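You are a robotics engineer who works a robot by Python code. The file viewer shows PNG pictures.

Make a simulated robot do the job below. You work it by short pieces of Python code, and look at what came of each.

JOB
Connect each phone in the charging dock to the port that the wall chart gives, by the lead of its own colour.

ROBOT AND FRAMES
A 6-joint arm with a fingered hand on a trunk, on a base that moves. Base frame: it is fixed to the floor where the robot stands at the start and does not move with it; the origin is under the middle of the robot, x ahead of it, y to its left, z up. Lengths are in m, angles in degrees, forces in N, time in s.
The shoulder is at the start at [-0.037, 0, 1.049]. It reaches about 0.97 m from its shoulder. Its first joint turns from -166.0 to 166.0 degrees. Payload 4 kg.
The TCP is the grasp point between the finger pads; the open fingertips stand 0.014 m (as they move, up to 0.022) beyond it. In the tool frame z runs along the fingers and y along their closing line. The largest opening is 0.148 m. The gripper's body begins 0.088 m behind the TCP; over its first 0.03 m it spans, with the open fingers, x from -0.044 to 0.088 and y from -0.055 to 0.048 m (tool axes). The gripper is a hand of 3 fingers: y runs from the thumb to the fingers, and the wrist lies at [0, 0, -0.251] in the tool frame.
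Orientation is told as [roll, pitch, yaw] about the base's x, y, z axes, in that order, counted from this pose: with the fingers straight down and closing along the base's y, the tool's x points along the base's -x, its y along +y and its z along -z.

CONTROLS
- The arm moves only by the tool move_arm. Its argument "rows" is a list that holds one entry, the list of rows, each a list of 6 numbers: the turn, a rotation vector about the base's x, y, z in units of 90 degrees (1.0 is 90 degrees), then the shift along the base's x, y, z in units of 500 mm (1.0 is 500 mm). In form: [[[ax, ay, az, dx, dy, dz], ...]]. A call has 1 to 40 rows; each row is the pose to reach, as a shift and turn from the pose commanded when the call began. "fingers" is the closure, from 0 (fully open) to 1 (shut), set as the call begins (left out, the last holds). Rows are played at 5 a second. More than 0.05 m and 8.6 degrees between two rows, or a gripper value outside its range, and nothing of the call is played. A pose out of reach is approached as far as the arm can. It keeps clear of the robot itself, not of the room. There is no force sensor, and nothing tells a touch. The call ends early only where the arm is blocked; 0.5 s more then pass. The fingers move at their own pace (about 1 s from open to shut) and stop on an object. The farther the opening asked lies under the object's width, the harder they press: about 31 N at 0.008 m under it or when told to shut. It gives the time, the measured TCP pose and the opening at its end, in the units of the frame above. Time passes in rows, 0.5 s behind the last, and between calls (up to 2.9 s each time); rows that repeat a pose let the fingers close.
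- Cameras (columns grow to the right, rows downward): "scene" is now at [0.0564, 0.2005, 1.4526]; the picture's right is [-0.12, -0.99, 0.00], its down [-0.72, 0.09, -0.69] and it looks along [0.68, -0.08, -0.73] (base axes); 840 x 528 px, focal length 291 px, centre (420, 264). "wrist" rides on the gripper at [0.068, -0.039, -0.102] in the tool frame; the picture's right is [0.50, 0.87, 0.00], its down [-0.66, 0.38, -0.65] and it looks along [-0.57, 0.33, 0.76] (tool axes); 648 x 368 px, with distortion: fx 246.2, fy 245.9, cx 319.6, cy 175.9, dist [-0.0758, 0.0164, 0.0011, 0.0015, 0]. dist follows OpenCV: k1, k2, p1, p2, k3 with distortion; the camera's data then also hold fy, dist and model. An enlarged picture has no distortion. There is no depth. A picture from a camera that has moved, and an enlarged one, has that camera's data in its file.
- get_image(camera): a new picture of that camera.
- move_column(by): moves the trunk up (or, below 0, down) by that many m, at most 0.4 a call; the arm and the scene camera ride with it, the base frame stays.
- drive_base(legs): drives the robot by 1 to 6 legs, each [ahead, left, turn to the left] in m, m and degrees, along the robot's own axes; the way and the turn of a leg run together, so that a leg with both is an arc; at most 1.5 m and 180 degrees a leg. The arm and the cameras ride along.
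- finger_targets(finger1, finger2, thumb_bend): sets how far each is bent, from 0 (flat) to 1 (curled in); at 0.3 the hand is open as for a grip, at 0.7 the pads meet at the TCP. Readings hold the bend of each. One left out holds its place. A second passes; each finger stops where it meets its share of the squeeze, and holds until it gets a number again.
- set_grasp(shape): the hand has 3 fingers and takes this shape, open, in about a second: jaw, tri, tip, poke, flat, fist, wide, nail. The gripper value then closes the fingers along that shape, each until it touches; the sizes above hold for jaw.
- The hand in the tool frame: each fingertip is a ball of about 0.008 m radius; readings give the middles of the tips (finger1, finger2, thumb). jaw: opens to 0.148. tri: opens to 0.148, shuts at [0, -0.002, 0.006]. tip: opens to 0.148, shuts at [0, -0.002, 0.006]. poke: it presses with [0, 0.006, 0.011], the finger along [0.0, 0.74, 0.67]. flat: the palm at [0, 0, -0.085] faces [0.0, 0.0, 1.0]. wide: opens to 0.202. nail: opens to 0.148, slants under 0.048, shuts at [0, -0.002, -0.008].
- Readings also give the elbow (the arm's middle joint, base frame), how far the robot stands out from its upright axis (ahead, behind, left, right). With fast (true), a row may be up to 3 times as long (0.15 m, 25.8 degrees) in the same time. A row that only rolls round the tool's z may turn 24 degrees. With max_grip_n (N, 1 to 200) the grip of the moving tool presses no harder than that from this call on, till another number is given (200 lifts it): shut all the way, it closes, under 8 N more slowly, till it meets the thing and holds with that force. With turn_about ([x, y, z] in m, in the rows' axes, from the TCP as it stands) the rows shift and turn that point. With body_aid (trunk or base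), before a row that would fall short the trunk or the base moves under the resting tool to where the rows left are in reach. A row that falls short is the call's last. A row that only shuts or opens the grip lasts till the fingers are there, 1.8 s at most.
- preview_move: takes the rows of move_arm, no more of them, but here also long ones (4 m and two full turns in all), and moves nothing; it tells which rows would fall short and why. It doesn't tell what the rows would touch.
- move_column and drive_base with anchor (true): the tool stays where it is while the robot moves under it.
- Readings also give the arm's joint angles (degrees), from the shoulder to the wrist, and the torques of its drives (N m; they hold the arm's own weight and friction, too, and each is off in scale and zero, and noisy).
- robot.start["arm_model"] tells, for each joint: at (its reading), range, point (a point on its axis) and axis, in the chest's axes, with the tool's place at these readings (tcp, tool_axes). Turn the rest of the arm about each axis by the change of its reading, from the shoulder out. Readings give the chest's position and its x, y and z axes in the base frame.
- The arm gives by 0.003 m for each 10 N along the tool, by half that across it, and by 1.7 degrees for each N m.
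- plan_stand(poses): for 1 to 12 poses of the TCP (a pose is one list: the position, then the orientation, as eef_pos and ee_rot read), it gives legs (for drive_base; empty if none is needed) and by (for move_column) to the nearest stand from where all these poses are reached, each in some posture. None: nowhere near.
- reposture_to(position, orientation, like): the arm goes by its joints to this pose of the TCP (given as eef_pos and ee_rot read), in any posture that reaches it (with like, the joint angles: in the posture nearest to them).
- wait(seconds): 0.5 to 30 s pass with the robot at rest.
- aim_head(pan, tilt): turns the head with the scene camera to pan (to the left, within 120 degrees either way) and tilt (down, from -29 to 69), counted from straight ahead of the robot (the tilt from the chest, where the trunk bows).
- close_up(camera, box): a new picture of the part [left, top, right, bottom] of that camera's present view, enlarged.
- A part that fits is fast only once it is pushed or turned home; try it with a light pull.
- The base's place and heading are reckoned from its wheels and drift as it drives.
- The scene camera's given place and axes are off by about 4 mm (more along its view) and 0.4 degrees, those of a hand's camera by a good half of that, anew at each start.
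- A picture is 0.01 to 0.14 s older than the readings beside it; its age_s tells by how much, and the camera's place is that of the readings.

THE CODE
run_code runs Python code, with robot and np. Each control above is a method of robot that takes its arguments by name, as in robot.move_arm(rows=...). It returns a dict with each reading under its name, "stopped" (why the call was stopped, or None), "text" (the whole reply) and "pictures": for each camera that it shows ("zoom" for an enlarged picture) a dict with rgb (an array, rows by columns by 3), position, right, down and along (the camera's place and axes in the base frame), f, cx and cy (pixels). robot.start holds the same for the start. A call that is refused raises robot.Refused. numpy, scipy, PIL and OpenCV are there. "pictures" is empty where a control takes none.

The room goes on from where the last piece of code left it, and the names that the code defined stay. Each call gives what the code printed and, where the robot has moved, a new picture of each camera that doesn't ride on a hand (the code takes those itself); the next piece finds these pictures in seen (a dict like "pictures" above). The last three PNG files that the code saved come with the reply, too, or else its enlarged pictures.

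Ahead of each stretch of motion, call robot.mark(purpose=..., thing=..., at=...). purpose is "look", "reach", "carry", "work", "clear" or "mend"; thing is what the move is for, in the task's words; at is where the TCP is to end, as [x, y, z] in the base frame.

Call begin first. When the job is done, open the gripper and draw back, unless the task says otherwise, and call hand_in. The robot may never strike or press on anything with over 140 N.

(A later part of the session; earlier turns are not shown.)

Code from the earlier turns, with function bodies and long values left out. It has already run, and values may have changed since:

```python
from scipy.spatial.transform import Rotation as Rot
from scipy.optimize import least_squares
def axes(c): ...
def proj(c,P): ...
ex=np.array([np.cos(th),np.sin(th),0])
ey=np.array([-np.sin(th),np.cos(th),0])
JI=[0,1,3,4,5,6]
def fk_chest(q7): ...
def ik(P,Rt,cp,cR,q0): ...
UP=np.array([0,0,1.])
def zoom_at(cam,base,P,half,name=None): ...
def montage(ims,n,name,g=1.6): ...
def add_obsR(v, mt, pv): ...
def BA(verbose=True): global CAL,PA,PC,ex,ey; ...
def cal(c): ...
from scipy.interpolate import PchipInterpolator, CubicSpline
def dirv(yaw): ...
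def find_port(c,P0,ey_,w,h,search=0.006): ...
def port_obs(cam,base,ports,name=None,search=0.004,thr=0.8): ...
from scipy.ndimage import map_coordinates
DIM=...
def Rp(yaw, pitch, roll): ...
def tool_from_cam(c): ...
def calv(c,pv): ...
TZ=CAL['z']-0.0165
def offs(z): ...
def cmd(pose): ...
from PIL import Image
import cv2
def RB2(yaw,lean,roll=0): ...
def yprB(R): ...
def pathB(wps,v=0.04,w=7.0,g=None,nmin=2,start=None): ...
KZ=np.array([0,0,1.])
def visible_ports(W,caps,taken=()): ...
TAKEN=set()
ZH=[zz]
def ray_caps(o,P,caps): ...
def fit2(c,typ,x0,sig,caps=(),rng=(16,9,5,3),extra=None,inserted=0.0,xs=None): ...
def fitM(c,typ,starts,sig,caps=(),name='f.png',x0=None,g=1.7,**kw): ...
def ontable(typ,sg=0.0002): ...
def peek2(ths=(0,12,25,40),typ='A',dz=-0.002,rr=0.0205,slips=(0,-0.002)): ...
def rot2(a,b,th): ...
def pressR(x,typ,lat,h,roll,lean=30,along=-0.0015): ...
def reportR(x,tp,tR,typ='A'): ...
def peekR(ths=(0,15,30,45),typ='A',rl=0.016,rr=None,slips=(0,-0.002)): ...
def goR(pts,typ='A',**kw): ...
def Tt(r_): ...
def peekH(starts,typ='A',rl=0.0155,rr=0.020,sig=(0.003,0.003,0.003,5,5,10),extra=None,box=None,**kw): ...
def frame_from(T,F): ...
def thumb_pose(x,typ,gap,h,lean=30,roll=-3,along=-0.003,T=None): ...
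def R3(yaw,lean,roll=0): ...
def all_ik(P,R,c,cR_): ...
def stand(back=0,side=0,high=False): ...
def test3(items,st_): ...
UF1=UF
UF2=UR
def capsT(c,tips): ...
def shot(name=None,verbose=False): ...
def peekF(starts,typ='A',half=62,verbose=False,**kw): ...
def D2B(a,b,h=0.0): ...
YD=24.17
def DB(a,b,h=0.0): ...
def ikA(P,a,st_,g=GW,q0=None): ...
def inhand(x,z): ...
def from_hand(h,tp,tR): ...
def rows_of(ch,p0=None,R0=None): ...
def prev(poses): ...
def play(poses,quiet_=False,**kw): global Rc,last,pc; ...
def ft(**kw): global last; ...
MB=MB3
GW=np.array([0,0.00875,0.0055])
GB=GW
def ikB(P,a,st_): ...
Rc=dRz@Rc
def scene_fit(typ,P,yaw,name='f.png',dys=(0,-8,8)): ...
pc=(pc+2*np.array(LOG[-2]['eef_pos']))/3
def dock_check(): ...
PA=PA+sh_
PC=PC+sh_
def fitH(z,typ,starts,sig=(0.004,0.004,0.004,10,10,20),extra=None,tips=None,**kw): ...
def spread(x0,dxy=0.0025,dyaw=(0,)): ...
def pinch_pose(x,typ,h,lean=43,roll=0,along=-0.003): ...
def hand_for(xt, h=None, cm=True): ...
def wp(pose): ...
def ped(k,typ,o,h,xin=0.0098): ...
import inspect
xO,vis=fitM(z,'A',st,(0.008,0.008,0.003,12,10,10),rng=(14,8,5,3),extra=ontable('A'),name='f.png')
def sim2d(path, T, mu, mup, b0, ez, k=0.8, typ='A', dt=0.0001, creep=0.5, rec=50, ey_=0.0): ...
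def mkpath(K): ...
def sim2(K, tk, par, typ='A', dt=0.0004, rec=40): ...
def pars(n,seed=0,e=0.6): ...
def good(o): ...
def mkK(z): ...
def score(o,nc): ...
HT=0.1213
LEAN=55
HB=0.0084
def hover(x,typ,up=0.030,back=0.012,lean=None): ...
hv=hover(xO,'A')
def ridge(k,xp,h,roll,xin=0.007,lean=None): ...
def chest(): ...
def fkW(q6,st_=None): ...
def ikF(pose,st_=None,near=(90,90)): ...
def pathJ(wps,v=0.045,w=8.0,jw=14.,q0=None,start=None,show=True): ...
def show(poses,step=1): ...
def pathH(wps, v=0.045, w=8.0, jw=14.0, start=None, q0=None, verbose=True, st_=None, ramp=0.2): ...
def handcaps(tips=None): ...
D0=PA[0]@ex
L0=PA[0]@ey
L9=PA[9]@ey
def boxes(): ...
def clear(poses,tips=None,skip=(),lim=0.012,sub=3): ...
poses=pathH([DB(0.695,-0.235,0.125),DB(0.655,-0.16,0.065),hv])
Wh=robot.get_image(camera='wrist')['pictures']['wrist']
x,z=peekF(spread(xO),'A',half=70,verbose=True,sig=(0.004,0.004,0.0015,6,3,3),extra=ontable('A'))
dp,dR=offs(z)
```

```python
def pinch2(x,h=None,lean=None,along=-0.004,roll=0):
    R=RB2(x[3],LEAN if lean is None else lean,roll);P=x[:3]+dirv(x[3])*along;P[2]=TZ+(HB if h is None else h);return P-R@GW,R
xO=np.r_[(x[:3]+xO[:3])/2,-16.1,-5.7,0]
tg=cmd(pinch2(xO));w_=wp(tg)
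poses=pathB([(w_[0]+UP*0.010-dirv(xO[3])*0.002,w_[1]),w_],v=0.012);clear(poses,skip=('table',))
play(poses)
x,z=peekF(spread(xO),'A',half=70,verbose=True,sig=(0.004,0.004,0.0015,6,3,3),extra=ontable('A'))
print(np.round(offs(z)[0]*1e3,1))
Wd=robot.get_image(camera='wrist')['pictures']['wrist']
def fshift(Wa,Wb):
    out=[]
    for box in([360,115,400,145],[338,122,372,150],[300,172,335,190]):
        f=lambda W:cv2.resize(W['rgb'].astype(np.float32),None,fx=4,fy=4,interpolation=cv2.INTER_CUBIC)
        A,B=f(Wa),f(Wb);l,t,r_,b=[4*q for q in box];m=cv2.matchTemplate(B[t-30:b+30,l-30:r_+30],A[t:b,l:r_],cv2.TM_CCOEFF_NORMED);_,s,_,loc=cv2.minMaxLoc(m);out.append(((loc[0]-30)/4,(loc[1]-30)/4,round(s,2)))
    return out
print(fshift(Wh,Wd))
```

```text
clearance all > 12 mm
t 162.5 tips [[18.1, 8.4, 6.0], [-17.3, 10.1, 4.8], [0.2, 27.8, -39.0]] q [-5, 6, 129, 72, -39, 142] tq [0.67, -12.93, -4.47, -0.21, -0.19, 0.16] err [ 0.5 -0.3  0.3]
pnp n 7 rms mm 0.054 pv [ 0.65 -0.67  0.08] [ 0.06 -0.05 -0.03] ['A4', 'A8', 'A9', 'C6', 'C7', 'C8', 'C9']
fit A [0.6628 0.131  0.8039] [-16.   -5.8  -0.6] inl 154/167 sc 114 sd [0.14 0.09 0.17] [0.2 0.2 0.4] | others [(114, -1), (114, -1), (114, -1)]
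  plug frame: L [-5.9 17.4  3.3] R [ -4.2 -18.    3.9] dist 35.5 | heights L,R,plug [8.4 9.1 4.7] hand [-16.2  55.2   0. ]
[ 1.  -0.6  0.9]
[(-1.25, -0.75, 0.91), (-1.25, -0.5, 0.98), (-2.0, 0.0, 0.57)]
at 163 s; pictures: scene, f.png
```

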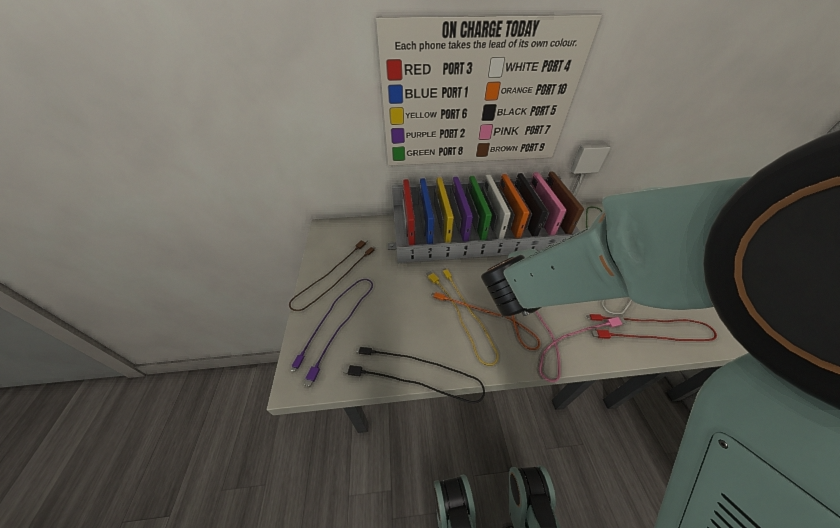

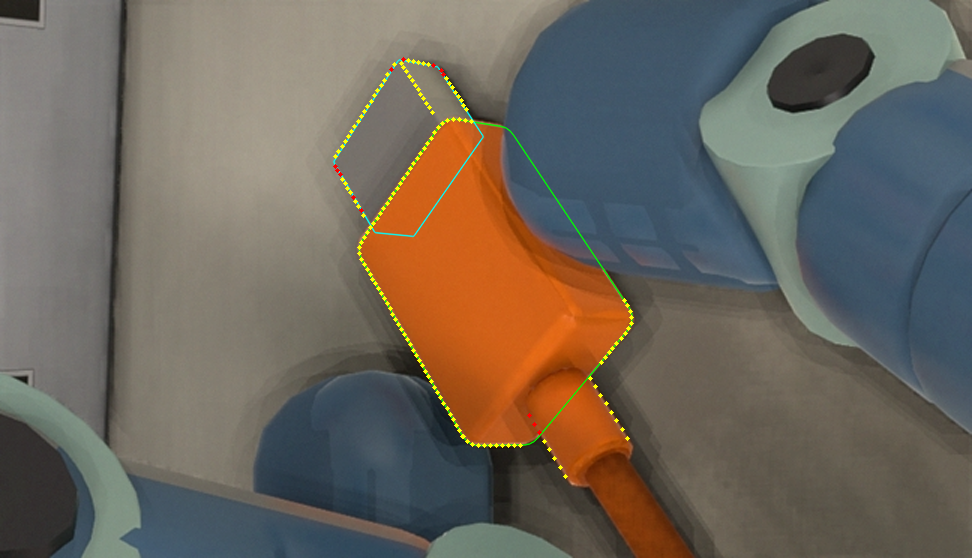

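```python
ft(finger1=0.672,finger2=0.672)
x1,z=peekF([x],'A',half=70,sig=(0.002,0.002,0.0015,6,5,5),name='a.png')
H1=inhand(x1,z);print('in hand',np.round(H1[0]*1e3,2))
dp,dR=offs(z)
P,a=ridge(7,-0.0044,0.019,30)
R=RB2(*a);tgR=cmd((P-R@GW,R))
P0=wp((pc,Rc))[0]
poses=pathH([P0+UP*0.03-ex*0.004,DB(0.675,-0.135,0.105),P+UP*0.010-ex*0.022,tgR],v=0.035);show(poses);clear(poses,skip=('table',));print(prev(poses))
```

```text
t 163.9 bend [0.65, 0.65, 1.0] tips [[14.9, 6.9, 6.0], [-14.3, 8.5, 6.7], [-0.7, 27.5, -37.8]] 
fit A [0.6648 0.1307 0.8038] [-14.8  -5.3  -2.1] inl 114/124 sc 81 sd [0.32 0.16 0.35] [0.2 0.3 0.5] | others []
  plug frame: L [-5.  14.   3.4] R [ -5.6 -15.2   4. ] dist 29.3 | heights L,R,plug [7.9 9.6 4.6] hand [-16.2  55.1   0. ]
in hand [-0.29  8.3  12.27]
rows 8 way [[-5, 6, 129, 73, -39, 141], [0, -3, 117, 70, -18, 86]] J2min -7 J3max 130
[ 654 -151   19] [-39  55  -2] | [ 652 -150   44] [-33  56  -5] | [ 659 -145   71] [-27  56  -9] | [ 671 -138   96] [-21  57 -13] | [ 684 -131  122] [-15  58 -18] | [ 702 -124  145] [ -9  58 -23] | [ 723 -123  145] [ -2  56 -28] | [ 732 -124  140] [  0  55 -30] | 
clearance {'ph6': (np.float64(0.2), 'F2d', 7), 'ph7': (np.float64(11.0), 'F2tip', 7)}
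every row is in reach
fingertips at the last pose, as now bent (base frame): [[0.726, 0.177, 0.947], [0.715, 0.2, 0.931], [0.675, 0.172, 0.947]]
at 164 s; pictures: scene, a.png
```

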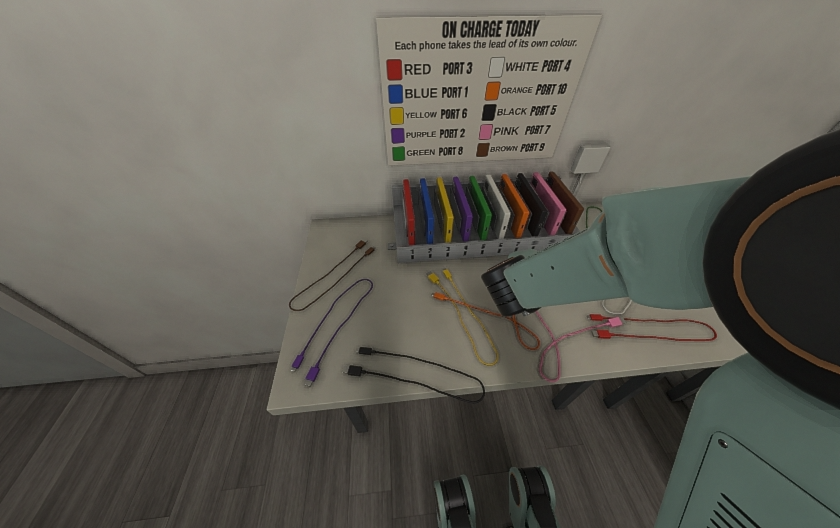

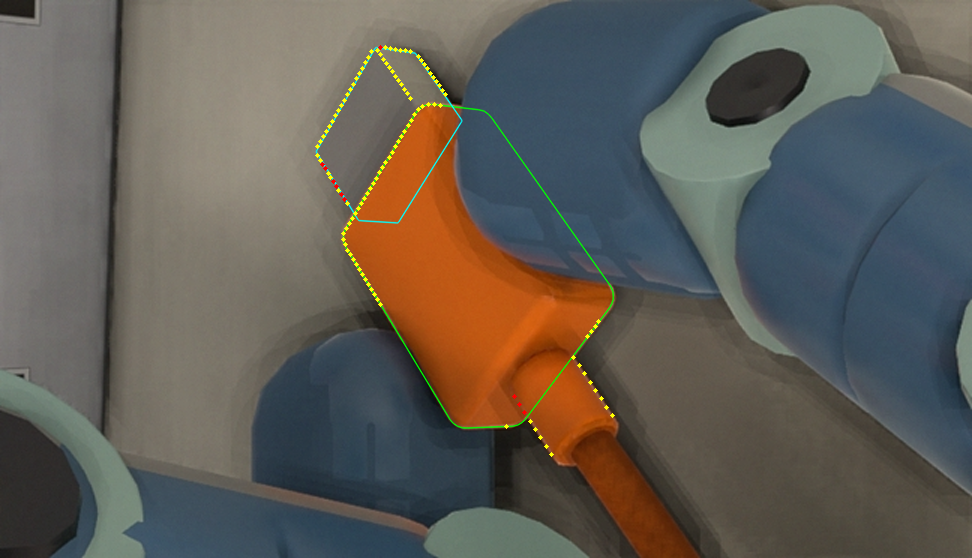

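```python
def rpose(k,xp,h,roll,up=0,xin=0.005,lean=None):
    P,a=ridge(k,xp,h,roll,xin,lean);R=RB2(*a);return (P+UP*up-R@GW,R)
tgR=cmd(rpose(7,-0.0044,0.011,30,up=0.005));P=wp(tgR)[0]
poses=pathH([P0+UP*0.03-ex*0.004,DB(0.675,-0.137,0.105),P+UP*0.008-ex*0.024,tgR],v=0.033);show(poses);clear(poses,skip=('table',))
clear([rpose(7,-0.0044,h,30) for h in(0.011,0.006,0.0024)],sub=1)
robot.mark(purpose='carry',thing='orange lead, dock plug',at=tgR[0].tolist())
play(poses)
def look(H,typ='A',half=70,sig=(0.002,0.002,0.002,6,12,10),more=(),**kw):
    W,pv=shot(verbose=True);Wc=calv(W,pv);tp,tR=tool_from_cam(Wc);x0=from_hand(H,tp,tR)
    z=calv(zoom_at('wrist',Wc,x0[:3],half),pv);ZH.append(z);R=Rp(*x0[3:]);Pp=tp+tR@GB;st=[x0]
    for rv in more:
        Q=Rot.from_rotvec(R@np.radians(rv)).as_matrix();y,p,r_=Rot.from_matrix(Q@R).as_euler('ZYX',degrees=True);st.append(np.r_[Pp+Q@(x0[:3]-Pp),y,-p,r_])
    x=fitH(z,typ,st,sig=sig,**kw);Image.fromarray(W['rgb']).resize((1296,736),Image.BICUBIC).save('w.png')
    h=inhand(x,z);rel=MB.T@h[1];print('  in hand',np.round(h[0]*1e3,2),'dock xyz',np.round([x[:3]@ex*1e3,x[:3]@ey*1e3,(x[2]-TZ)*1e3],1))
    return x,z,h
x,z,H2=look(H1,more=[(0,-15,0),(0,-30,0)])
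```

```text
rows 8 way [[-5, 6, 129, 73, -39, 141], [1, -3, 118, 68, -18, 87]] J2min -7 J3max 130
[ 654 -151   18] [-39  55  -2] | [ 652 -150   44] [-33  56  -5] | [ 658 -146   70] [-27  56  -9] | [ 670 -140   95] [-21  57 -13] | [ 683 -134  120] [-15  58 -18] | [ 700 -129  144] [ -9  58 -23] | [ 721 -127  142] [ -2  56 -28] | [ 730 -128  138] [  0  55 -30] | 
clearance {'ph6': (np.float64(1.7), 'F2m', 7), 'ph7': (np.float64(6.6), 'F2tip', 7)}
clearance {'ph6': (np.float64(-0.0), 'F2d', 0), 'ph7': (np.float64(-0.0), 'F2tip', 2)}
t 166.1 tips [[15.4, 9.3, 8.2], [-13.7, 8.5, 6.7], [-0.1, 27.9, -38.9]] q [1, -3, 118, 68, -18, 88] tq [1.24, -13.49, -7.52, -0.31, -0.32, 0.14] err [-0.6  1.  -0.9]
pnp n 4 rms mm 0.005 pv [0.27 0.45 0.18] [-0.01 -0.06  0.08] ['A7', 'C7', 'C9', 'C10']
fit A [0.7239 0.1845 0.9311] [ 23.7  -1.  -24.7] inl 130/134 sc 114 sd [0.17 0.11 0.35] [0.1 0.4 0.5] | others [(-71, -38), (-87, -39)]
  plug frame: L [-5.5 13.8  2.7] R [ -4.6 -15.3   4. ] dist 29.1 | heights L,R,plug [128.7 141.9 131.9] hand [ 24.5  54.6 -30. ]
  in hand [-0.15  8.78 12.95] dock xyz [ 736.  -128.1  131.9]
at 166 s; pictures: scene, f.png, w.png
```

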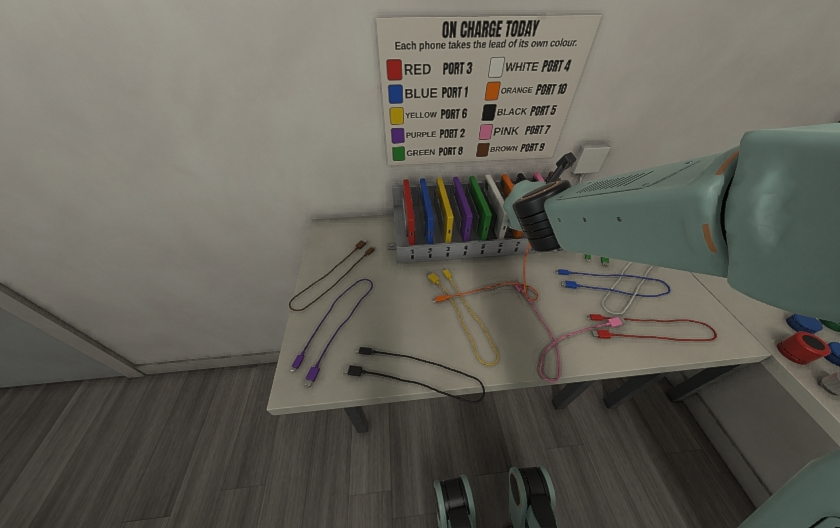

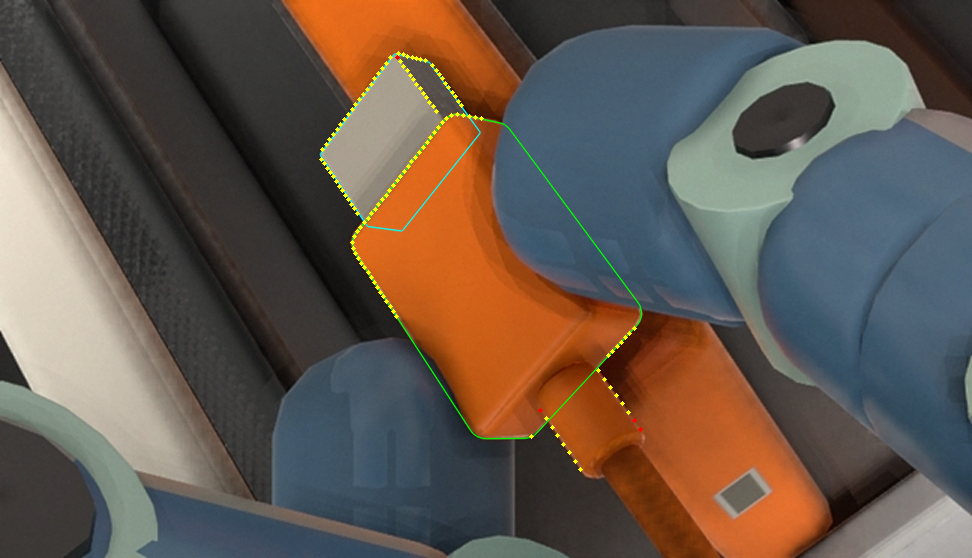

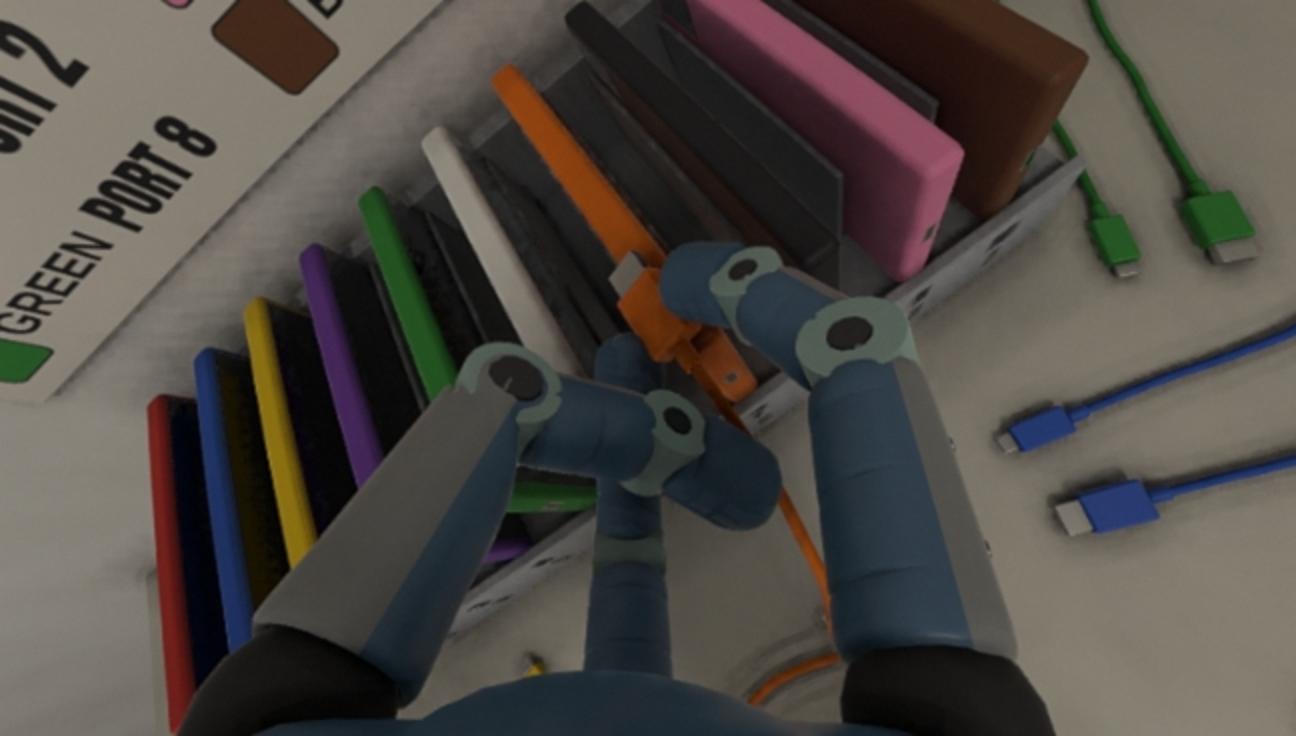

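```python
dp,dR=offs(z);print(np.round(dp*1e3,1))
robot.mark(purpose='work',thing='orange lead, dock plug (stand it upright)',at=rpose(7,-0.0043,0.0024,30)[0].tolist())
poses=[cmd(rpose(7,-0.0043,h,30,up=u)) for h,u in((0.0105,0.002),(0.008,0),(0.0055,0),(0.0038,0),(0.003,0))]
play(poses)
x,z,H3=look(H2,more=[(12,0,0),(25,0,0),(35,0,0)])
tp,tR=tool_from_cam(z);print('true pinch vs aim mm',np.round((tp-rpose(7,-0.0043,0.003,30)[0])@np.c_[ex,ey,UP]*1e3,2))
```

```text
[ 1.1 -1.5  2. ]
t 167.3 tips [[16.0, 6.6, 7.7], [-12.5, 3.9, 4.9], [0.3, 28.3, -38.4]] q [2, -3, 119, 61, -18, 94] tq [1.62, -10.65, -5.95, -0.09, -0.2, 0.11] err [-0.4  0.8  2.2]
pnp n 4 rms mm 0.106 pv [-0.32  2.91 -0.05] [-0.35  0.01  0.17] ['A7', 'C7', 'C9', 'C10']
fit A [0.725  0.1815 0.9231] [23.2 -8.8 -9.6] inl 53/127 sc -17 sd [0.5  0.3  1.15] [0.2 1.  1.2] | others [(-25, -5), (-29, -5), (-34, 12)]
  plug frame: L [-4.5 13.5  2.4] R [ -5.  -14.5   9. ] dist 28.8 | heights L,R,plug [124.7 135.8 123.9] hand [ 24.1  55.1 -30.3]
  in hand [-0.99  7.81 12.24] dock xyz [ 735.7 -131.2  123.9]
true pinch vs aim mm [-0.12  0.42  2.97]
at 167 s; pictures: scene, f.png, w.png
```

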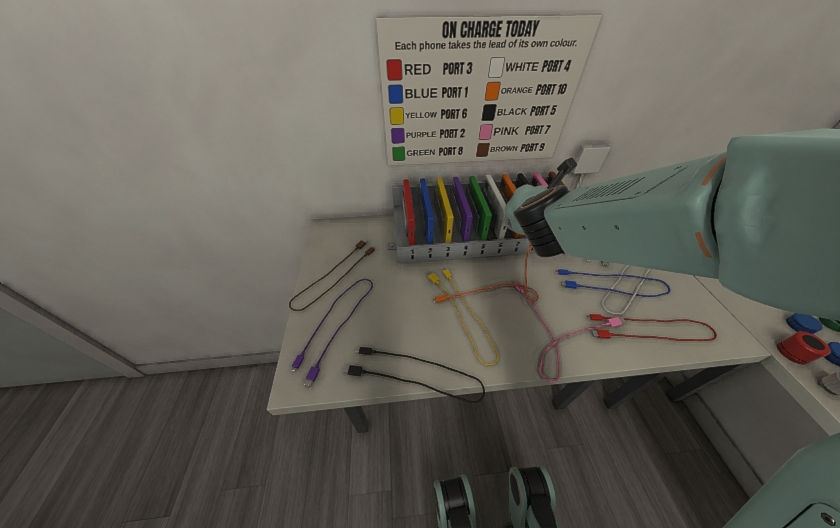

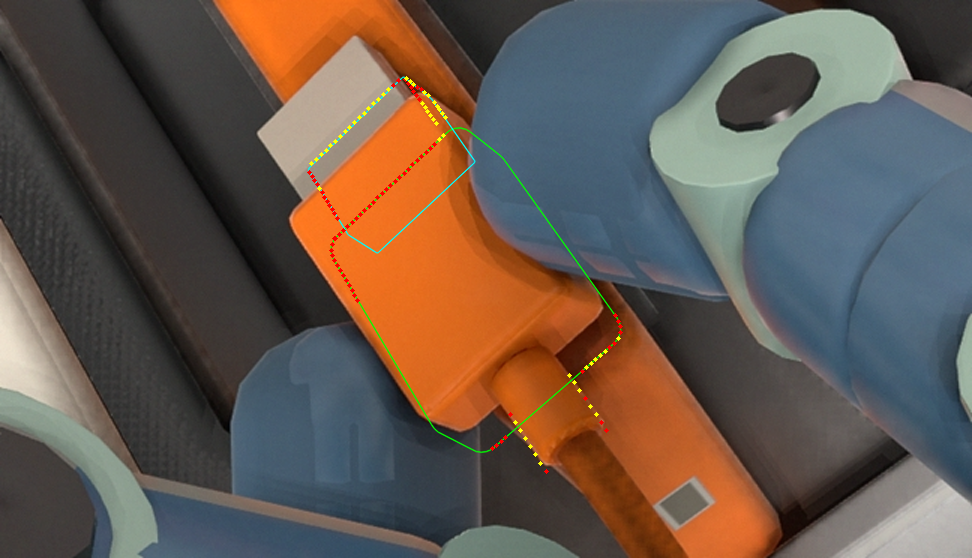

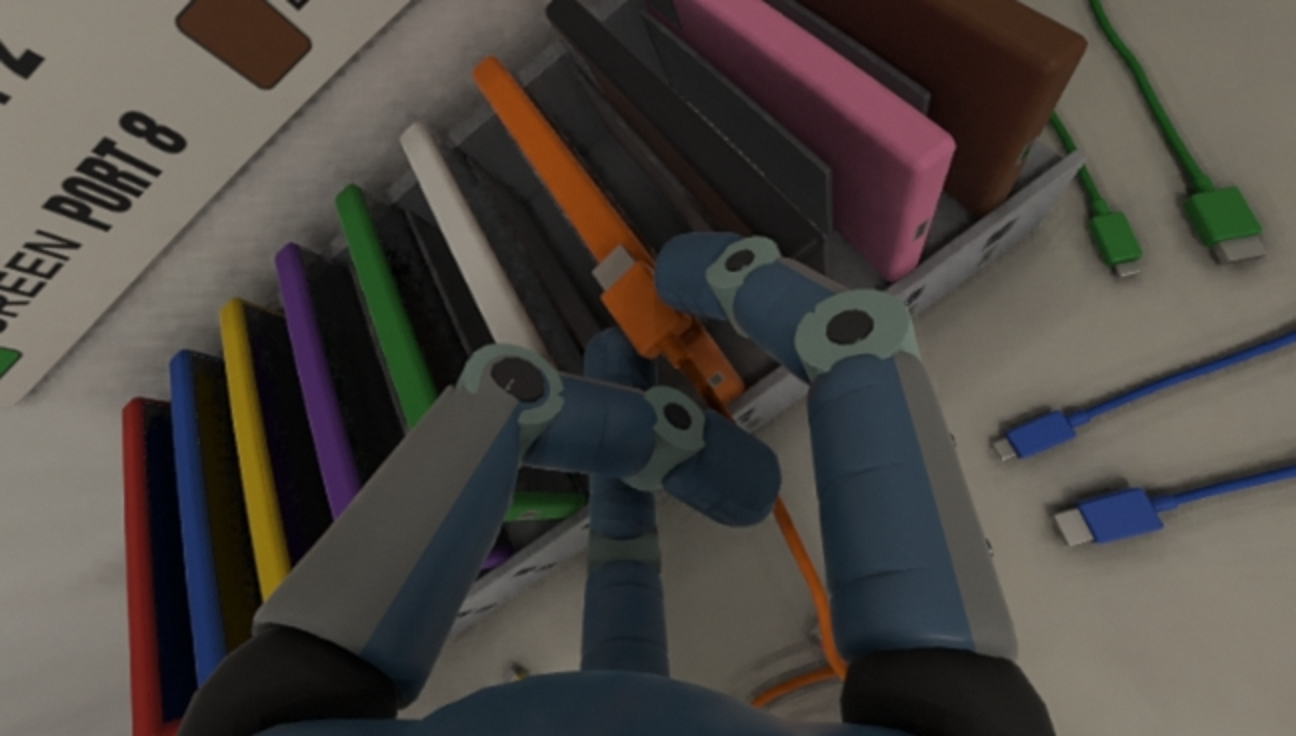

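```python
def startsAround(x0,dz=(0,0.002,0.004),rolls=(0,),dl=(0,0.002),da=(0,)):
    s=np.cross(UP,dirv(x0[3]));return [np.r_[x0[:3]+UP*a+s*b+dirv(x0[3])*c,x0[3],x0[4],x0[5]+r] for a in dz for b in dl for r in rolls for c in da]
x0=np.r_[DB(0.7365,-0.130,HT+0.004),YD,0,-4]
x=fitH(z,'A',startsAround(x0,(0,0.0015,0.003),(-5,3),(0,0.002)),sig=(0.003,0.003,0.003,6,6,10))
print(np.round([x[:3]@ex*1e3,x[:3]@ey*1e3,(x[2]-TZ)*1e3],1),'phone ey',PC[6]@ey*1e3)
clear([tool_from_cam(z)],sub=1)
```

```text
fit A [0.7256 0.1821 0.9278] [25.1 -0.4 -9.3] inl 134/142 sc 120 sd [0.14 0.09 0.29] [0.1 0.4 0.5] | others [(120, -9), (120, -9), (119, -9)]
  plug frame: L [-4.8 14.  -1.7] R [ -4.5 -13.9   5. ] dist 28.8 | heights L,R,plug [124.7 135.8 128.6] hand [ 24.1  55.1 -30.3]
[ 736.5 -130.9  128.6] phone ey -133.14041983091806
clearance {'ph6': (np.float64(2.5), 'F2m', 0), 'ph7': (np.float64(-1.2), 'F2tip', 0)}
at 167 s; pictures: f.png
```

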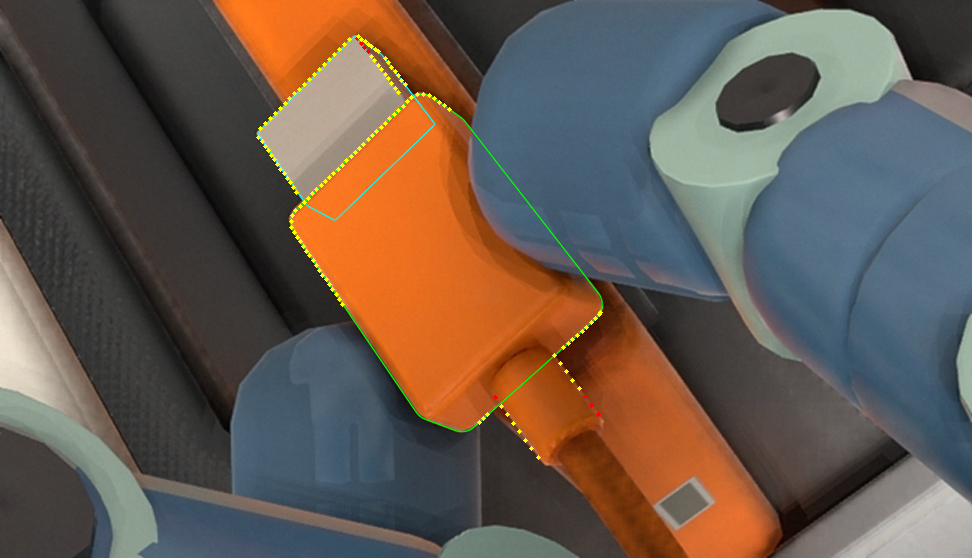

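```python
src=inspect.getsource(sim2)
src=src.replace('def sim2(K,tk,par,typ=\'A\',dt=4e-4,rec=40):','def sim3(K,tk,par,typ=\'A\',dt=4e-4,rec=40,RB=7.0,re=1.0):').replace('RB=8.;','').replace('E=2-2j','E=0j')
src=src.replace('cp_=6.5-52j','cp_=6.5-50j-1j*re').replace('EE=np.array([[2-2j],[11-2j]])','EE=np.array([[re-1j*re],[13-re-1j*re]])').replace('4.5,50','6.5-re,50').replace('RB+2-L','RB+re-L').replace("'n',2-L","'n',re-L").replace('r+2-L','r+re-L')
src=src.replace("return E+u*(-y[:,0]+1j*y[:,1])+ey_+1j*ez","return y[:,0]+1j*y[:,1]+ey_+1j*ez").replace('mu,mup,b0,ez,ey_,k,kr,creep=par.T','mu,mup,b0,ez,ey_,k,kr,creep,pre=par.T').replace('tg=c+sg*u*d0/2','tg=c+sg*u*(d0/2-pre)')
exec(src)
def pars3(n,seed=0,e=1.2):
    g=np.random.default_rng(seed);return np.c_[g.uniform(0.55,1.2,n),g.uniform(0.3,0.9,n),g.uniform(3,14,n),g.uniform(-e,e,n),g.uniform(-e,e,n),g.uniform(0.4,1.0,n),g.uniform(0.3,1.2,n),g.uniform(0,0.4,n),g.uniform(0,3,n)]
K0=[[0.6,12,30,26.3],[2,7.5,30,26.3],[3.8,3.8,30,26.3],[3.8,3.8,30,26.3]];tk0=np.array([0,0.4,0.8,1.0])
PP=pars3(2500,3);o=sim3(np.repeat(np.array([K0],float),len(PP),0),tk0,PP);q=o[-1]
err=((q[:,3]-9.3)/3)**2+((q[:,5]+1.7)/0.9)**2+((q[:,7]-5.0)/0.9)**2+((q[:,1]-3.8-PP[:,4]-0.5)/0.8)**2+((q[:,2]-3.8-PP[:,3]-1.6)/0.7)**2
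i=np.argsort(err)[:40];print(np.round(np.c_[PP[i],err[i],q[i][:,1:12]][:15],1));PM=PP[i];print(np.round(PM.mean(0),2),np.round(PM.std(0),2))
```

```text
[[  1.1   0.6   3.3  -1.1   1.    0.7   0.6   0.3   1.4   0.2   5.4   4.5   9.4 -14.8  -1.6  14.2   5.2   1.4   3.2   3.1   0. ]
 [  0.7   0.7   3.4  -0.9   0.8   0.9   0.6   0.4   2.4   0.4   5.3   4.5   9.9 -14.7  -1.3  14.1   5.1   2.6   4.9   4.    0. ]
 [  0.7   0.7   4.2  -1.1   0.    0.9   0.8   0.    2.9   0.5   4.6   4.4  10.8 -14.7  -1.6  14.1   5.2   3.2   5.6   5.1   0. ]
 [  0.9   0.5   4.3  -0.8   0.6   0.6   0.5   0.1   1.1   0.5   4.8   4.6  10.5 -14.8  -1.3  14.2   5.3   1.1   2.4   2.3   0. ]
 [  0.8   0.7   4.2  -1.2   0.4   0.8   0.8   0.1   2.5   0.5   5.1   4.4   9.5 -14.7  -2.   14.1   5.3   2.6   4.8   4.5   0. ]
 [  1.2   0.3   5.4  -1.1   0.4   0.8   0.6   0.3   1.    0.6   4.4   4.3   9.9 -14.8  -1.3  14.1   5.4   1.8   3.3   3.9   0. ]
 [  0.7   0.6   4.8  -0.7   0.7   0.9   0.7   0.1   1.9   0.6   5.3   4.5  10.  -14.8  -2.1  14.1   5.3   2.3   4.6   3.8   0. ]
 [  0.6   0.9   3.8  -1.    0.5   0.7   0.6   0.    2.    0.6   5.1   4.6  10.9 -14.8  -2.   14.2   5.2   1.7   3.6   2.8   0. ]
 [  0.7   0.5   3.1  -0.4   1.    0.7   0.9   0.2   2.6   0.6   5.6   4.6  10.3 -14.7  -1.9  14.2   5.1   2.7   4.2   3.7   0. ]
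 [  0.8   0.6   5.1  -0.7  -0.    0.5   0.8   0.3   2.3   0.8   4.7   4.6  11.4 -14.8  -1.8  14.2   5.3   1.6   3.    2.7   0. ]
 [  1.1   0.4   5.   -0.6   0.7   0.8   0.9   0.3   1.9   0.9   5.2   4.4   9.4 -14.7  -1.2  14.1   5.4   2.6   4.2   4.7   0. ]
 [  0.7   0.5   6.2  -0.7   0.5   0.9   0.7   0.1   2.    0.9   5.1   4.4   9.3 -14.7  -1.7  13.9   5.6   2.6   4.8   4.2   0. ]
 [  0.9   0.8   4.4  -1.1   0.2   0.7   0.6   0.2   1.5   0.9   4.7   4.6  11.6 -14.8  -1.9  14.2   5.1   1.6   3.7   3.3   0. ]
 [  1.    0.9   5.6  -0.9   0.1   0.7   0.8   0.1   1.4   0.9   4.8   4.5  10.6 -14.8  -2.1  14.1   5.4   1.6   3.6   3.6   0. ]
 [  1.    0.8   6.1  -1.1  -0.5   0.5   0.8   0.2   1.8   0.9   4.2   4.5  11.3 -14.8  -1.8  14.2   5.4   1.4   2.9   3.1   0. ]]
[ 0.93  0.59  5.47 -0.82  0.21  0.7   0.77  0.2   1.77] [0.17 0.18 1.56 0.25 0.58 0.14 0.18 0.11 0.58]
at 167 s; pictures: none, as the robot has not moved
```

```python
tk=np.array([0,0.3,0.6,0.7,1.0,1.3,1.4,1.7,2.2,2.3])
def mkK(z):
    x1,y1,r1,xm,ym,rm,xr=z
    A=[[0.6,12,30,26.3],[2,7.5,30,26.3],[3.8,3.8,30,26.3],[3.8,3.8,30,26.3]]
    return A+[[(3.8+x1)/2+xm,(3.8+y1)/2+ym,(30+r1)/2+rm,26.3],[x1,y1,r1,26.3],[x1,y1,r1,26.3],[x1,y1,r1,17],[x1+xr,y1+17,r1,17],[x1+xr,y1+18,r1,17]]
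def good(o,RB=7.0,T=3.95):
    q=o[-1];return (abs(q[:,5]+RB+T-0.2)<0.7)&(abs(q[:,7]-RB-T+0.2)<0.7)&(q[:,8]>0.5)
def score(o,nc):
    g=good(o);off=(o[-1,:,4]+o[-1,:,6])/2;fell=o[-1,:,8]<0.2;Fm=(o[:,:,10]+o[:,:,11]).max(0)
    s=g*(1-0.015*np.minimum(off**2,40))-2.0*fell-0.01*Fm
    return s.reshape(nc,-1).mean(1),g.reshape(nc,-1).mean(1),fell.reshape(nc,-1).mean(1)
mean=np.array([2.5,0.5,50,0,0,0,-6.]);sd=np.array([1.5,1.5,8,0.7,0.7,3,3]);g_=np.random.default_rng(1)
for it in range(4):
    Z=mean+sd*g_.normal(size=(48,7));Z[0]=mean;P_=PM[g_.choice(40,28,replace=False)]
    Kc=np.repeat(np.array([mkK(z_) for z_ in Z]),len(P_),0);nz=np.tile(g_.uniform(-0.6,0.6,(len(P_),2)),(len(Z),1));Kc[:,4:,:2]+=nz[:,None]
    o=sim3(Kc,tk,np.tile(P_,(len(Z),1)),rec=46)
    s,gd,fl=score(o,len(Z));i=np.argsort(-s)[:9]
    print(it,'mean',np.round(mean,1),round(s[0],2),round(gd[0],2),round(fl[0],2),'best',np.round(Z[i[0]],1),round(s[i[0]],2),round(gd[i[0]],2),round(fl[i[0]],2))
    mean=Z[i].mean(0);sd=0.7*Z[i].std(0)+0.3*sd
print(np.round(mean,2),np.round(sd,2));j=i[0]*len(P_);print(np.round(o[28,j:j+8],1));print(np.round(o[-1,j:j+8],1))
```

```text
0 mean [ 2.5  0.5 50.   0.   0.   0.  -6. ] 0.56 1.0 0.0 best [ 2.8  0.8 66.9 -0.8 -0.3  6.1 -4.1] 0.7 1.0 0.0
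1 mean [ 3.7  0.8 53.2 -0.  -0.3  1.1 -6.4] 0.6 0.96 0.0 best [ 5.9  1.6 50.2  0.1 -0.2  0.3 -7. ] 0.72 0.93 0.0
2 mean [ 4.5  1.1 57.2  0.   0.1  2.7 -5.4] 0.66 1.0 0.0 best [ 5.3  1.4 73.7 -0.4 -0.6 -0.  -3.1] 0.79 1.0 0.0
3 mean [ 4.9  1.2 67.2 -0.   0.1  1.9 -4.1] 0.71 0.96 0.0 best [ 4.5  1.8 77.1  0.4  0.6 -2.   0.8] 0.8 1.0 0.0
[ 4.85  1.36 71.97 -0.04  0.62  2.1  -1.65] [0.52 0.44 6.25 0.37 0.61 3.34 1.9 ]
[[  1.4  -0.7   3.9   0.   -7.9 -10.8   9.3  10.3   0.3   1.9   1.5   7.5  77.1]
 [  1.4  -0.5   3.8   2.4  -8.7 -10.8   9.7  10.2   0.    1.7   1.5   4.6  77.1]
 [  1.4   2.1   4.1  13.8 -12.9  -7.8  10.    9.8   1.    4.8   3.4   7.4  77.1]
 [  1.4   0.6   3.9   0.2  -9.3 -11.5   9.3  10.3   0.    1.3   1.2   5.2  77.1]
 [  1.4  -1.4   4.   -0.8  -7.1 -10.9   8.8  10.4   0.5   2.1   1.5   6.2  77.1]
 [  1.4   1.1   4.1  18.8 -13.   -7.8  11.    9.2   0.8   4.    2.6   6.9  77.1]
 [  1.4  -0.3   3.7   9.3 -10.2 -10.1  10.5   9.8   0.    1.5   1.2   4.2  77.1]
 [  1.4  -1.3   3.9   0.2  -7.4 -11.9   8.9  10.4   0.    2.2   2.2   6.1  77.1]]
[[  2.3   6.8  18.9 -15.2  -2.2 -10.7   0.1  10.7   3.4   3.3   0.    0.   77.1]
 [  2.3   4.9  19.2 -22.3  -1.2 -10.8   1.8  10.8   2.7   2.6   0.    0.   77.1]
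 [  2.3   8.1  18.1 -18.6  -5.5 -10.6  -2.3  10.6   4.6   4.5   0.    0.   77.1]
 [  2.3   8.6  18.4 -16.8  -2.5 -10.8  -1.1  10.8   2.5   2.4   0.    0.   77.1]
 [  2.3   2.6  20.3 -24.4  -0.1 -10.7   4.5  10.7   3.7   3.7   0.    0.   77.1]
 [  2.3   9.5  17.5 -13.5  -6.1 -10.7  -5.   10.7   3.3   3.3   0.    0.   77.1]
 [  2.3   4.   18.7 -12.6  -0.6 -10.8   2.3  10.8   1.6   1.6   0.    0.   77.1]
 [  2.3   6.2  17.7 -14.1  -2.2 -10.7  -0.6  10.8   2.7   2.7   0.    0.   77.1]]
at 167 s; pictures: none, as the robot has not moved
```

```python
W=robot.get_image(camera='wrist')['pictures']['wrist'];Wc=cal(W)
v=port_obs('wrist',W,[('A',7),('C',7),('C',9),('C',10),('C',5),('A',4),('A',3),('C',4)],'p.png',thr=0.6)
for typ,k,q in v['obs']:
    P=(PA if typ=='A' else PC)[k];o_=np.array(Wc['position']);dv=axes(Wc).T@np.r_[q,1];X=o_+dv*((P-o_)@ex)/(dv@ex);print(typ,k+1,np.round([(X-P)@ey*1e3,(X-P)[2]*1e3],2))
im=np.ascontiguousarray(cv2.resize(np.clip(W['rgb']*1.5,0,255).astype(np.uint8),None,fx=2.5,fy=2.5,interpolation=cv2.INTER_CUBIC))
for k in range(3,10):
    for s in(-1,1):
        L=np.array([PC[k]+ey*s*0.0065+ex*(0.001+t)+UP*0.039 for t in np.linspace(0,0.155,12)]);cv2.polylines(im,[np.round(proj(Wc,L)*2.5*8).astype(np.int32)],False,(0,255,255),1,cv2.LINE_AA,3)
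Image.fromarray(im).save('w.png')
```

```text
A 7 [-1.05  4.5 ]
C 7 [-1.65  4.2 ]
C 9 [0.5  3.45]
C 10 [1.25 3.5 ]
C 5 [-2.8   3.95]
A 4 [-4.25  4.5 ]
at 167 s; pictures: p.png, w.png
```

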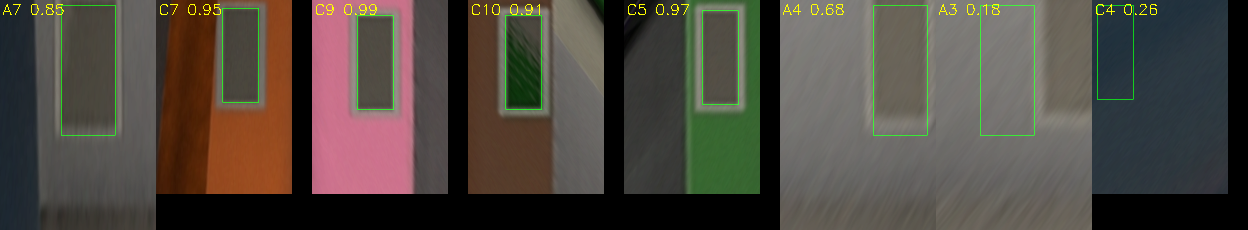

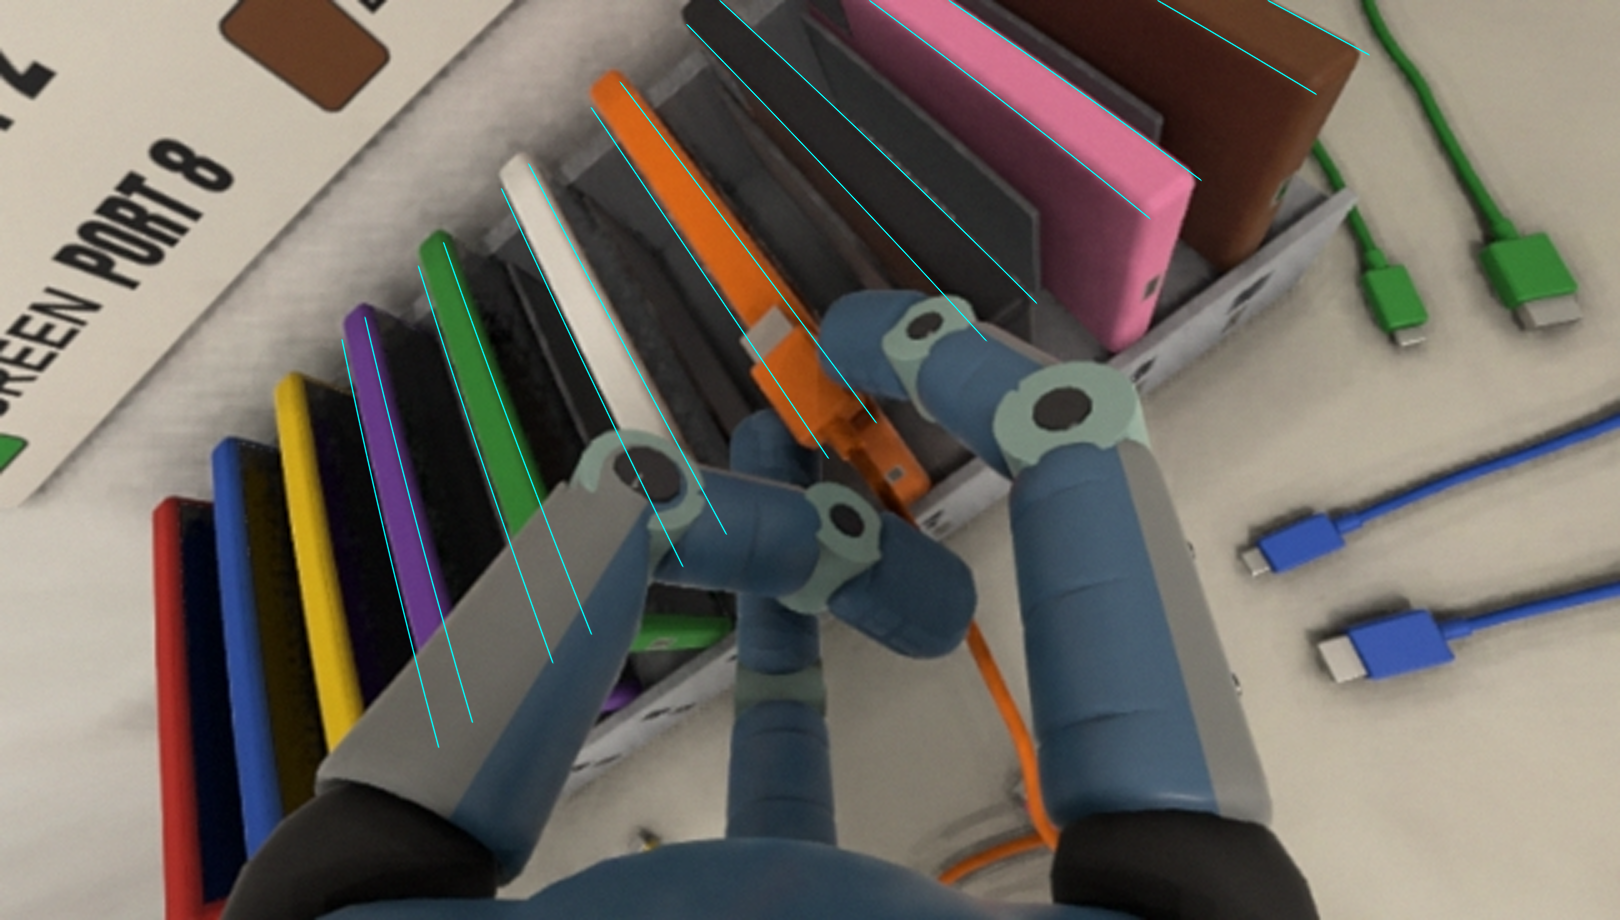

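```python
def port_obs2(base,ports,pv,search,thr=0.8,name=None):
    obs=[];ims=[];bc=calv(base,pv)
    for typ,k in ports:
        Pg=(PA if typ=='A' else PC)[k-1];w,h=(0.0055,0.013) if typ=='A' else (0.0036,0.0094)
        key=(typ,k)
        if key not in ZC: ZC[key]=zoom_at('wrist',bc,Pg,54)
        z=calv(ZC[key],pv);P,s,vis=find_port(z,Pg,ey,w,h,search);q=axes(z)@(P-np.array(z['position']))
        Rz=axes(bc)@axes(z).T;q=Rz@q
        if s>thr and abs(P-Pg).max()<search*0.97: obs.append((typ,k-1,q[:2]/q[2]))
        cv2.putText(vis,'%s%d %.2f'%(typ,k,s),(2,14),0,0.5,(255,255,0));ims.append(vis)
    if name and ims: montage(ims,8,name,1.4)
    return obs
def occluded(o,P,caps,m=0.002):
    t=np.linspace(0,1,60)[:,None,None];L=o+(P[None]-o)*t;oc=np.zeros(len(P),bool)
    for a,b,r_ in caps:
        u=np.clip((L-a)@(b-a)/((b-a)@(b-a)+1e-12),0,1)[...,None];oc|=np.linalg.norm(L-a-u*(b-a),axis=2).min(0)<r_+m
    return oc
PHW,PHR=0.0065,0.002
def sil_pts(o,ht,hw,ks,ts):
    # silhouette lines of the phones' top edges as seen from o
    out=[]
    for k,s,t in zip(ks[0],ks[1],ts):
        c=PC[k]+ey*s*(hw-PHR)+ex*t;c[2]=TZ+ht-PHR;d=np.array([(c-o)@ey,(c-o)[2]]);L=np.linalg.norm(d);d/=L;al=np.arcsin(PHR/L)
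        nn=np.array([-d[1],d[0]]);nn=nn if nn[0]*s>0 else -nn;nn=nn*np.cos(al)-d*np.sin(al)
        out.append(c+(ey*nn[0]+UP*nn[1])*PHR)
    return np.array(out)
def edge_obs(W,pv,caps,N,ht,hw):
    c=calv(W,pv);o=np.array(c['position'])
    if o[2]<TZ+ht+0.03: return None
    K=[];S_=[];T=[]
    for k in range(10):
        dl=(PC[k]-o)@ey
        for s in(-1,1):
            if s*dl>-hw+0.002 and abs(dl)<(o[2]-TZ-ht)*1.6:
                for t in np.linspace(0.012,0.145,14): K.append(k);S_.append(s);T.append(t)
    K,S_,T=np.array(K),np.array(S_),np.array(T);P=sil_pts(o,ht,hw,(K,S_),T);uv=proj(c,P);tg=proj(c,P+ex*0.001)-uv;tg/=np.linalg.norm(tg,axis=1)[:,None];n=np.c_[-tg[:,1],tg[:,0]]
    H,Wd=W['rgb'].shape[:2];ok=(uv[:,0]>10)&(uv[:,0]<Wd-10)&(uv[:,1]>10)&(uv[:,1]<H-10)&~occluded(o,P,caps,0.003)&((P-o)@np.array(c['along'])>0.02)
    if ok.sum()<8: return None
    K,S_,T,uv,tg,n=[a[ok] for a in(K,S_,T,uv,tg,n)];im=cv2.GaussianBlur(W['rgb'].astype(np.float32),(0,0),0.6);t=np.arange(-N-1,N+1.01,0.25);prof=0
    for o_ in(-2,0,2):
        Pn=uv[:,None]+n[:,None]*t[None,:,None]-0.5+tg[:,None]*o_;prof=prof+np.stack([map_coordinates(im[...,j],[Pn[...,1],Pn[...,0]],order=1,mode='nearest') for j in range(3)],-1)/3
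    gr=np.linalg.norm(prof[:,4:]-prof[:,:-4],axis=2);tt=t[2:-2];j=np.clip((gr*np.exp(-0.5*(tt/(1.5*N))**2)).argmax(1),1,len(tt)-2);ii=np.arange(len(j));y0,y1,y2=gr[ii,j-1],gr[ii,j],gr[ii,j+1]
    e=uv+n*(tt[j]+0.25*np.clip((y0-y2)/(2*(y0-2*y1+y2)-1e-9),-1,1))[:,None];g=y1>8
    return K[g],S_[g],T[g],e[g],n[g]
def pnp2(W,obs,eo,pv0,free=False):
    v=dict(R=axes(W),t=np.array(W['position'],float));P=np.array([(PA if o[0]=='A' else PC)[o[1]] for o in obs]).reshape(-1,3);Q=np.array([o[2] for o in obs]).reshape(-1,2)
    def f(x):
        pv=x[:6];R,t=add_obsR(v,CAL['mw'],pv);q=(P-t)@R.T;r=[((q[:,:2]/q[:,2:]-Q)*q[:,2:]/0.00006).ravel()]
        if eo is not None:
            c=calv(W,pv);S3=sil_pts(np.array(c['position']),HT+x[6]*free,PHW+x[7]*free,eo[:2],eo[2]);r.append(((proj(c,S3)-eo[3])*eo[4]).sum(1)/0.8)
        return np.concatenate(r+[pv/np.r_[[0.0015]*3,[np.radians(0.3)]*3],x[6:]/0.003])
    s=least_squares(f,np.r_[pv0,0,0],x_scale=0.001,loss='soft_l1',f_scale=1.5);n=2*len(obs)
    return s.x,(np.sqrt((s.fun[:n]**2).mean())*0.06 if n else 0,np.median(abs(s.fun[n:-8]))*0.8 if eo is not None else 0)
def shot(name=None,verbose=False,free=False,xcaps=()):
    global ZC
    ZC={};W=robot.get_image(camera='wrist')['pictures']['wrist'];caps=capsT(cal(W),last['fingertips']);tp,tR=tool_from_cam(cal(W))
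    caps=caps+[(tp+tR@np.array([0,0.0088,0.004]),tp+tR@np.array([0,0.002,0.022]),0.009)]+list(xcaps)
    ports=visible_ports(W,caps,TAKEN);pv=np.zeros(6);o=np.array(W['position']);ports=[p for p in ports if ((PA if p[0]=='A' else PC)[p[1]-1]-o)@ex>0.012]
    for se,N in((0.007,5),(0.002,2)):
        obs=port_obs2(W,ports,pv,se,name=name);eo=edge_obs(W,pv,caps,N,HT,PHW)
        if len(obs)<2 and eo is None: print('no ports in view');return W,np.zeros(6)
        x,rms=pnp2(W,obs,eo,pv,free);pv=x[:6]
    if verbose: print('pnp',[o[0]+str(o[1]+1) for o in obs],'edges',0 if eo is None else len(eo[0]),'rms',np.round(rms,2),'pv',np.round(pv[:3]*1e3,1),np.round(np.degrees(pv[3:]),2),np.round(x[6:]*1e3,2) if free else '')
    return W,pv
W,pv=shot('p.png',True,free=True)
W,pv=shot('p.png',True,free=False)
```

```text
pnp ['A7', 'C7', 'C9', 'C10'] edges 67 rms [0.22 0.35] pv [-0.1  1.3  0. ] [ 0.02  0.01 -0.04] [ 1.61 -0.61]
pnp ['A7', 'C7', 'C9', 'C10'] edges 67 rms [0.19 0.55] pv [-1.   1.5  0.5] [-0.04 -0.26 -0.05]
at 167 s; pictures: p.png
```

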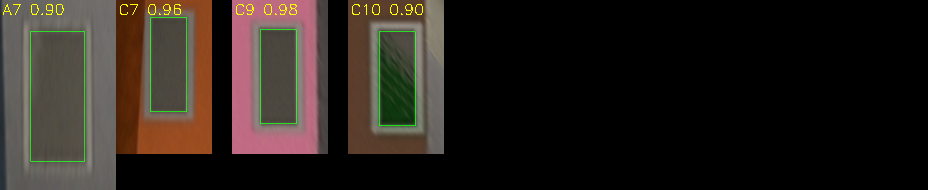

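```python
caps=capsT(cal(W),last['fingertips'])
obs=port_obs2(W,[('A',7),('C',7),('C',9),('C',10),('C',5),('A',4)],pv,0.003,thr=0.7,name='p.png');eo=edge_obs(W,pv,caps,3,HT+0.0015,PHW-0.0005)
m=eo[0]!=6
x_,rms=pnp2(W,[o for o in obs if o[:2]!=('C',6)],tuple(a[m] for a in eo),pv,True);print([o[:2] for o in obs],rms,np.round(x_[:3]*1e3,2),np.round(np.degrees(x_[3:6]),2),x_[6:]*1e3)
c=calv(W,x_[:6]);o_=np.array(c['position'])
for typ,k,q in obs:
    P=(PA if typ=='A' else PC)[k];dv=axes(c).T@np.r_[q,1];X=o_+dv*((P-o_)@ex)/(dv@ex);print(typ,k+1,np.round([(X-P)@ey*1e3,(X-P)[2]*1e3],2))
S3=sil_pts(o_,HT+x_[6],PHW+x_[7],eo[:2],eo[2]);res=((proj(c,S3)-eo[3])*eo[4]).sum(1)/((proj(c,S3)-proj(c,S3+ey*0.001))*eo[4]).sum(1)
for k in sorted(set(zip(eo[0],eo[1]))):
    m=(eo[0]==k[0])&(eo[1]==k[1]);print(k[0]+1,k[1],np.round(res[m],1))
```

```text
[('A', 6), ('C', 6), ('C', 8), ('C', 9), ('C', 4), ('A', 3)] (np.float64(0.0377534219869016), np.float64(0.2879407629261019)) [0.6  1.18 0.02] [0.06 0.16 0.02] [ 1.6801 -0.5083]
A 7 [-0.03 -0.15]
C 7 [-0.83  0.51]
C 9 [-0.12 -0.09]
C 10 [0.05 0.01]
C 5 [-0.05  0.06]
A 4 [-0.05  0.12]
3 1 [-0.4 -0.3 -0.3 -0.4 -0.4 -0.2 -0.4 -0.2 -0.4 -0.4 -0.4]
4 1 [ 0.1  0.1  0.1  0.   0.1 -0.1  0.  -0.   1.4  0.6]
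5 1 [ 2.7  0.1  2.8  2.8  0.2  0.   0.3 -0.8 -1. ]
6 1 [ 0.3  0.3  0.2  0.2  0.2  0.2  0.3 -0.1  0.2]
7 1 [-0.2 -0.3 -0.1 -0.4 -0.2 -0.2 -0.4 -0.2 -0.3 -0.2 -0.3]
8 -1 [0.3 0.2 0.2 0.3 0.3 0.5 0.5 0.4]
9 -1 [-0.1 -0.  -0.2 -0.1 -0.2 -0. ]
10 -1 [0.2]
at 167 s; pictures: p.png
```

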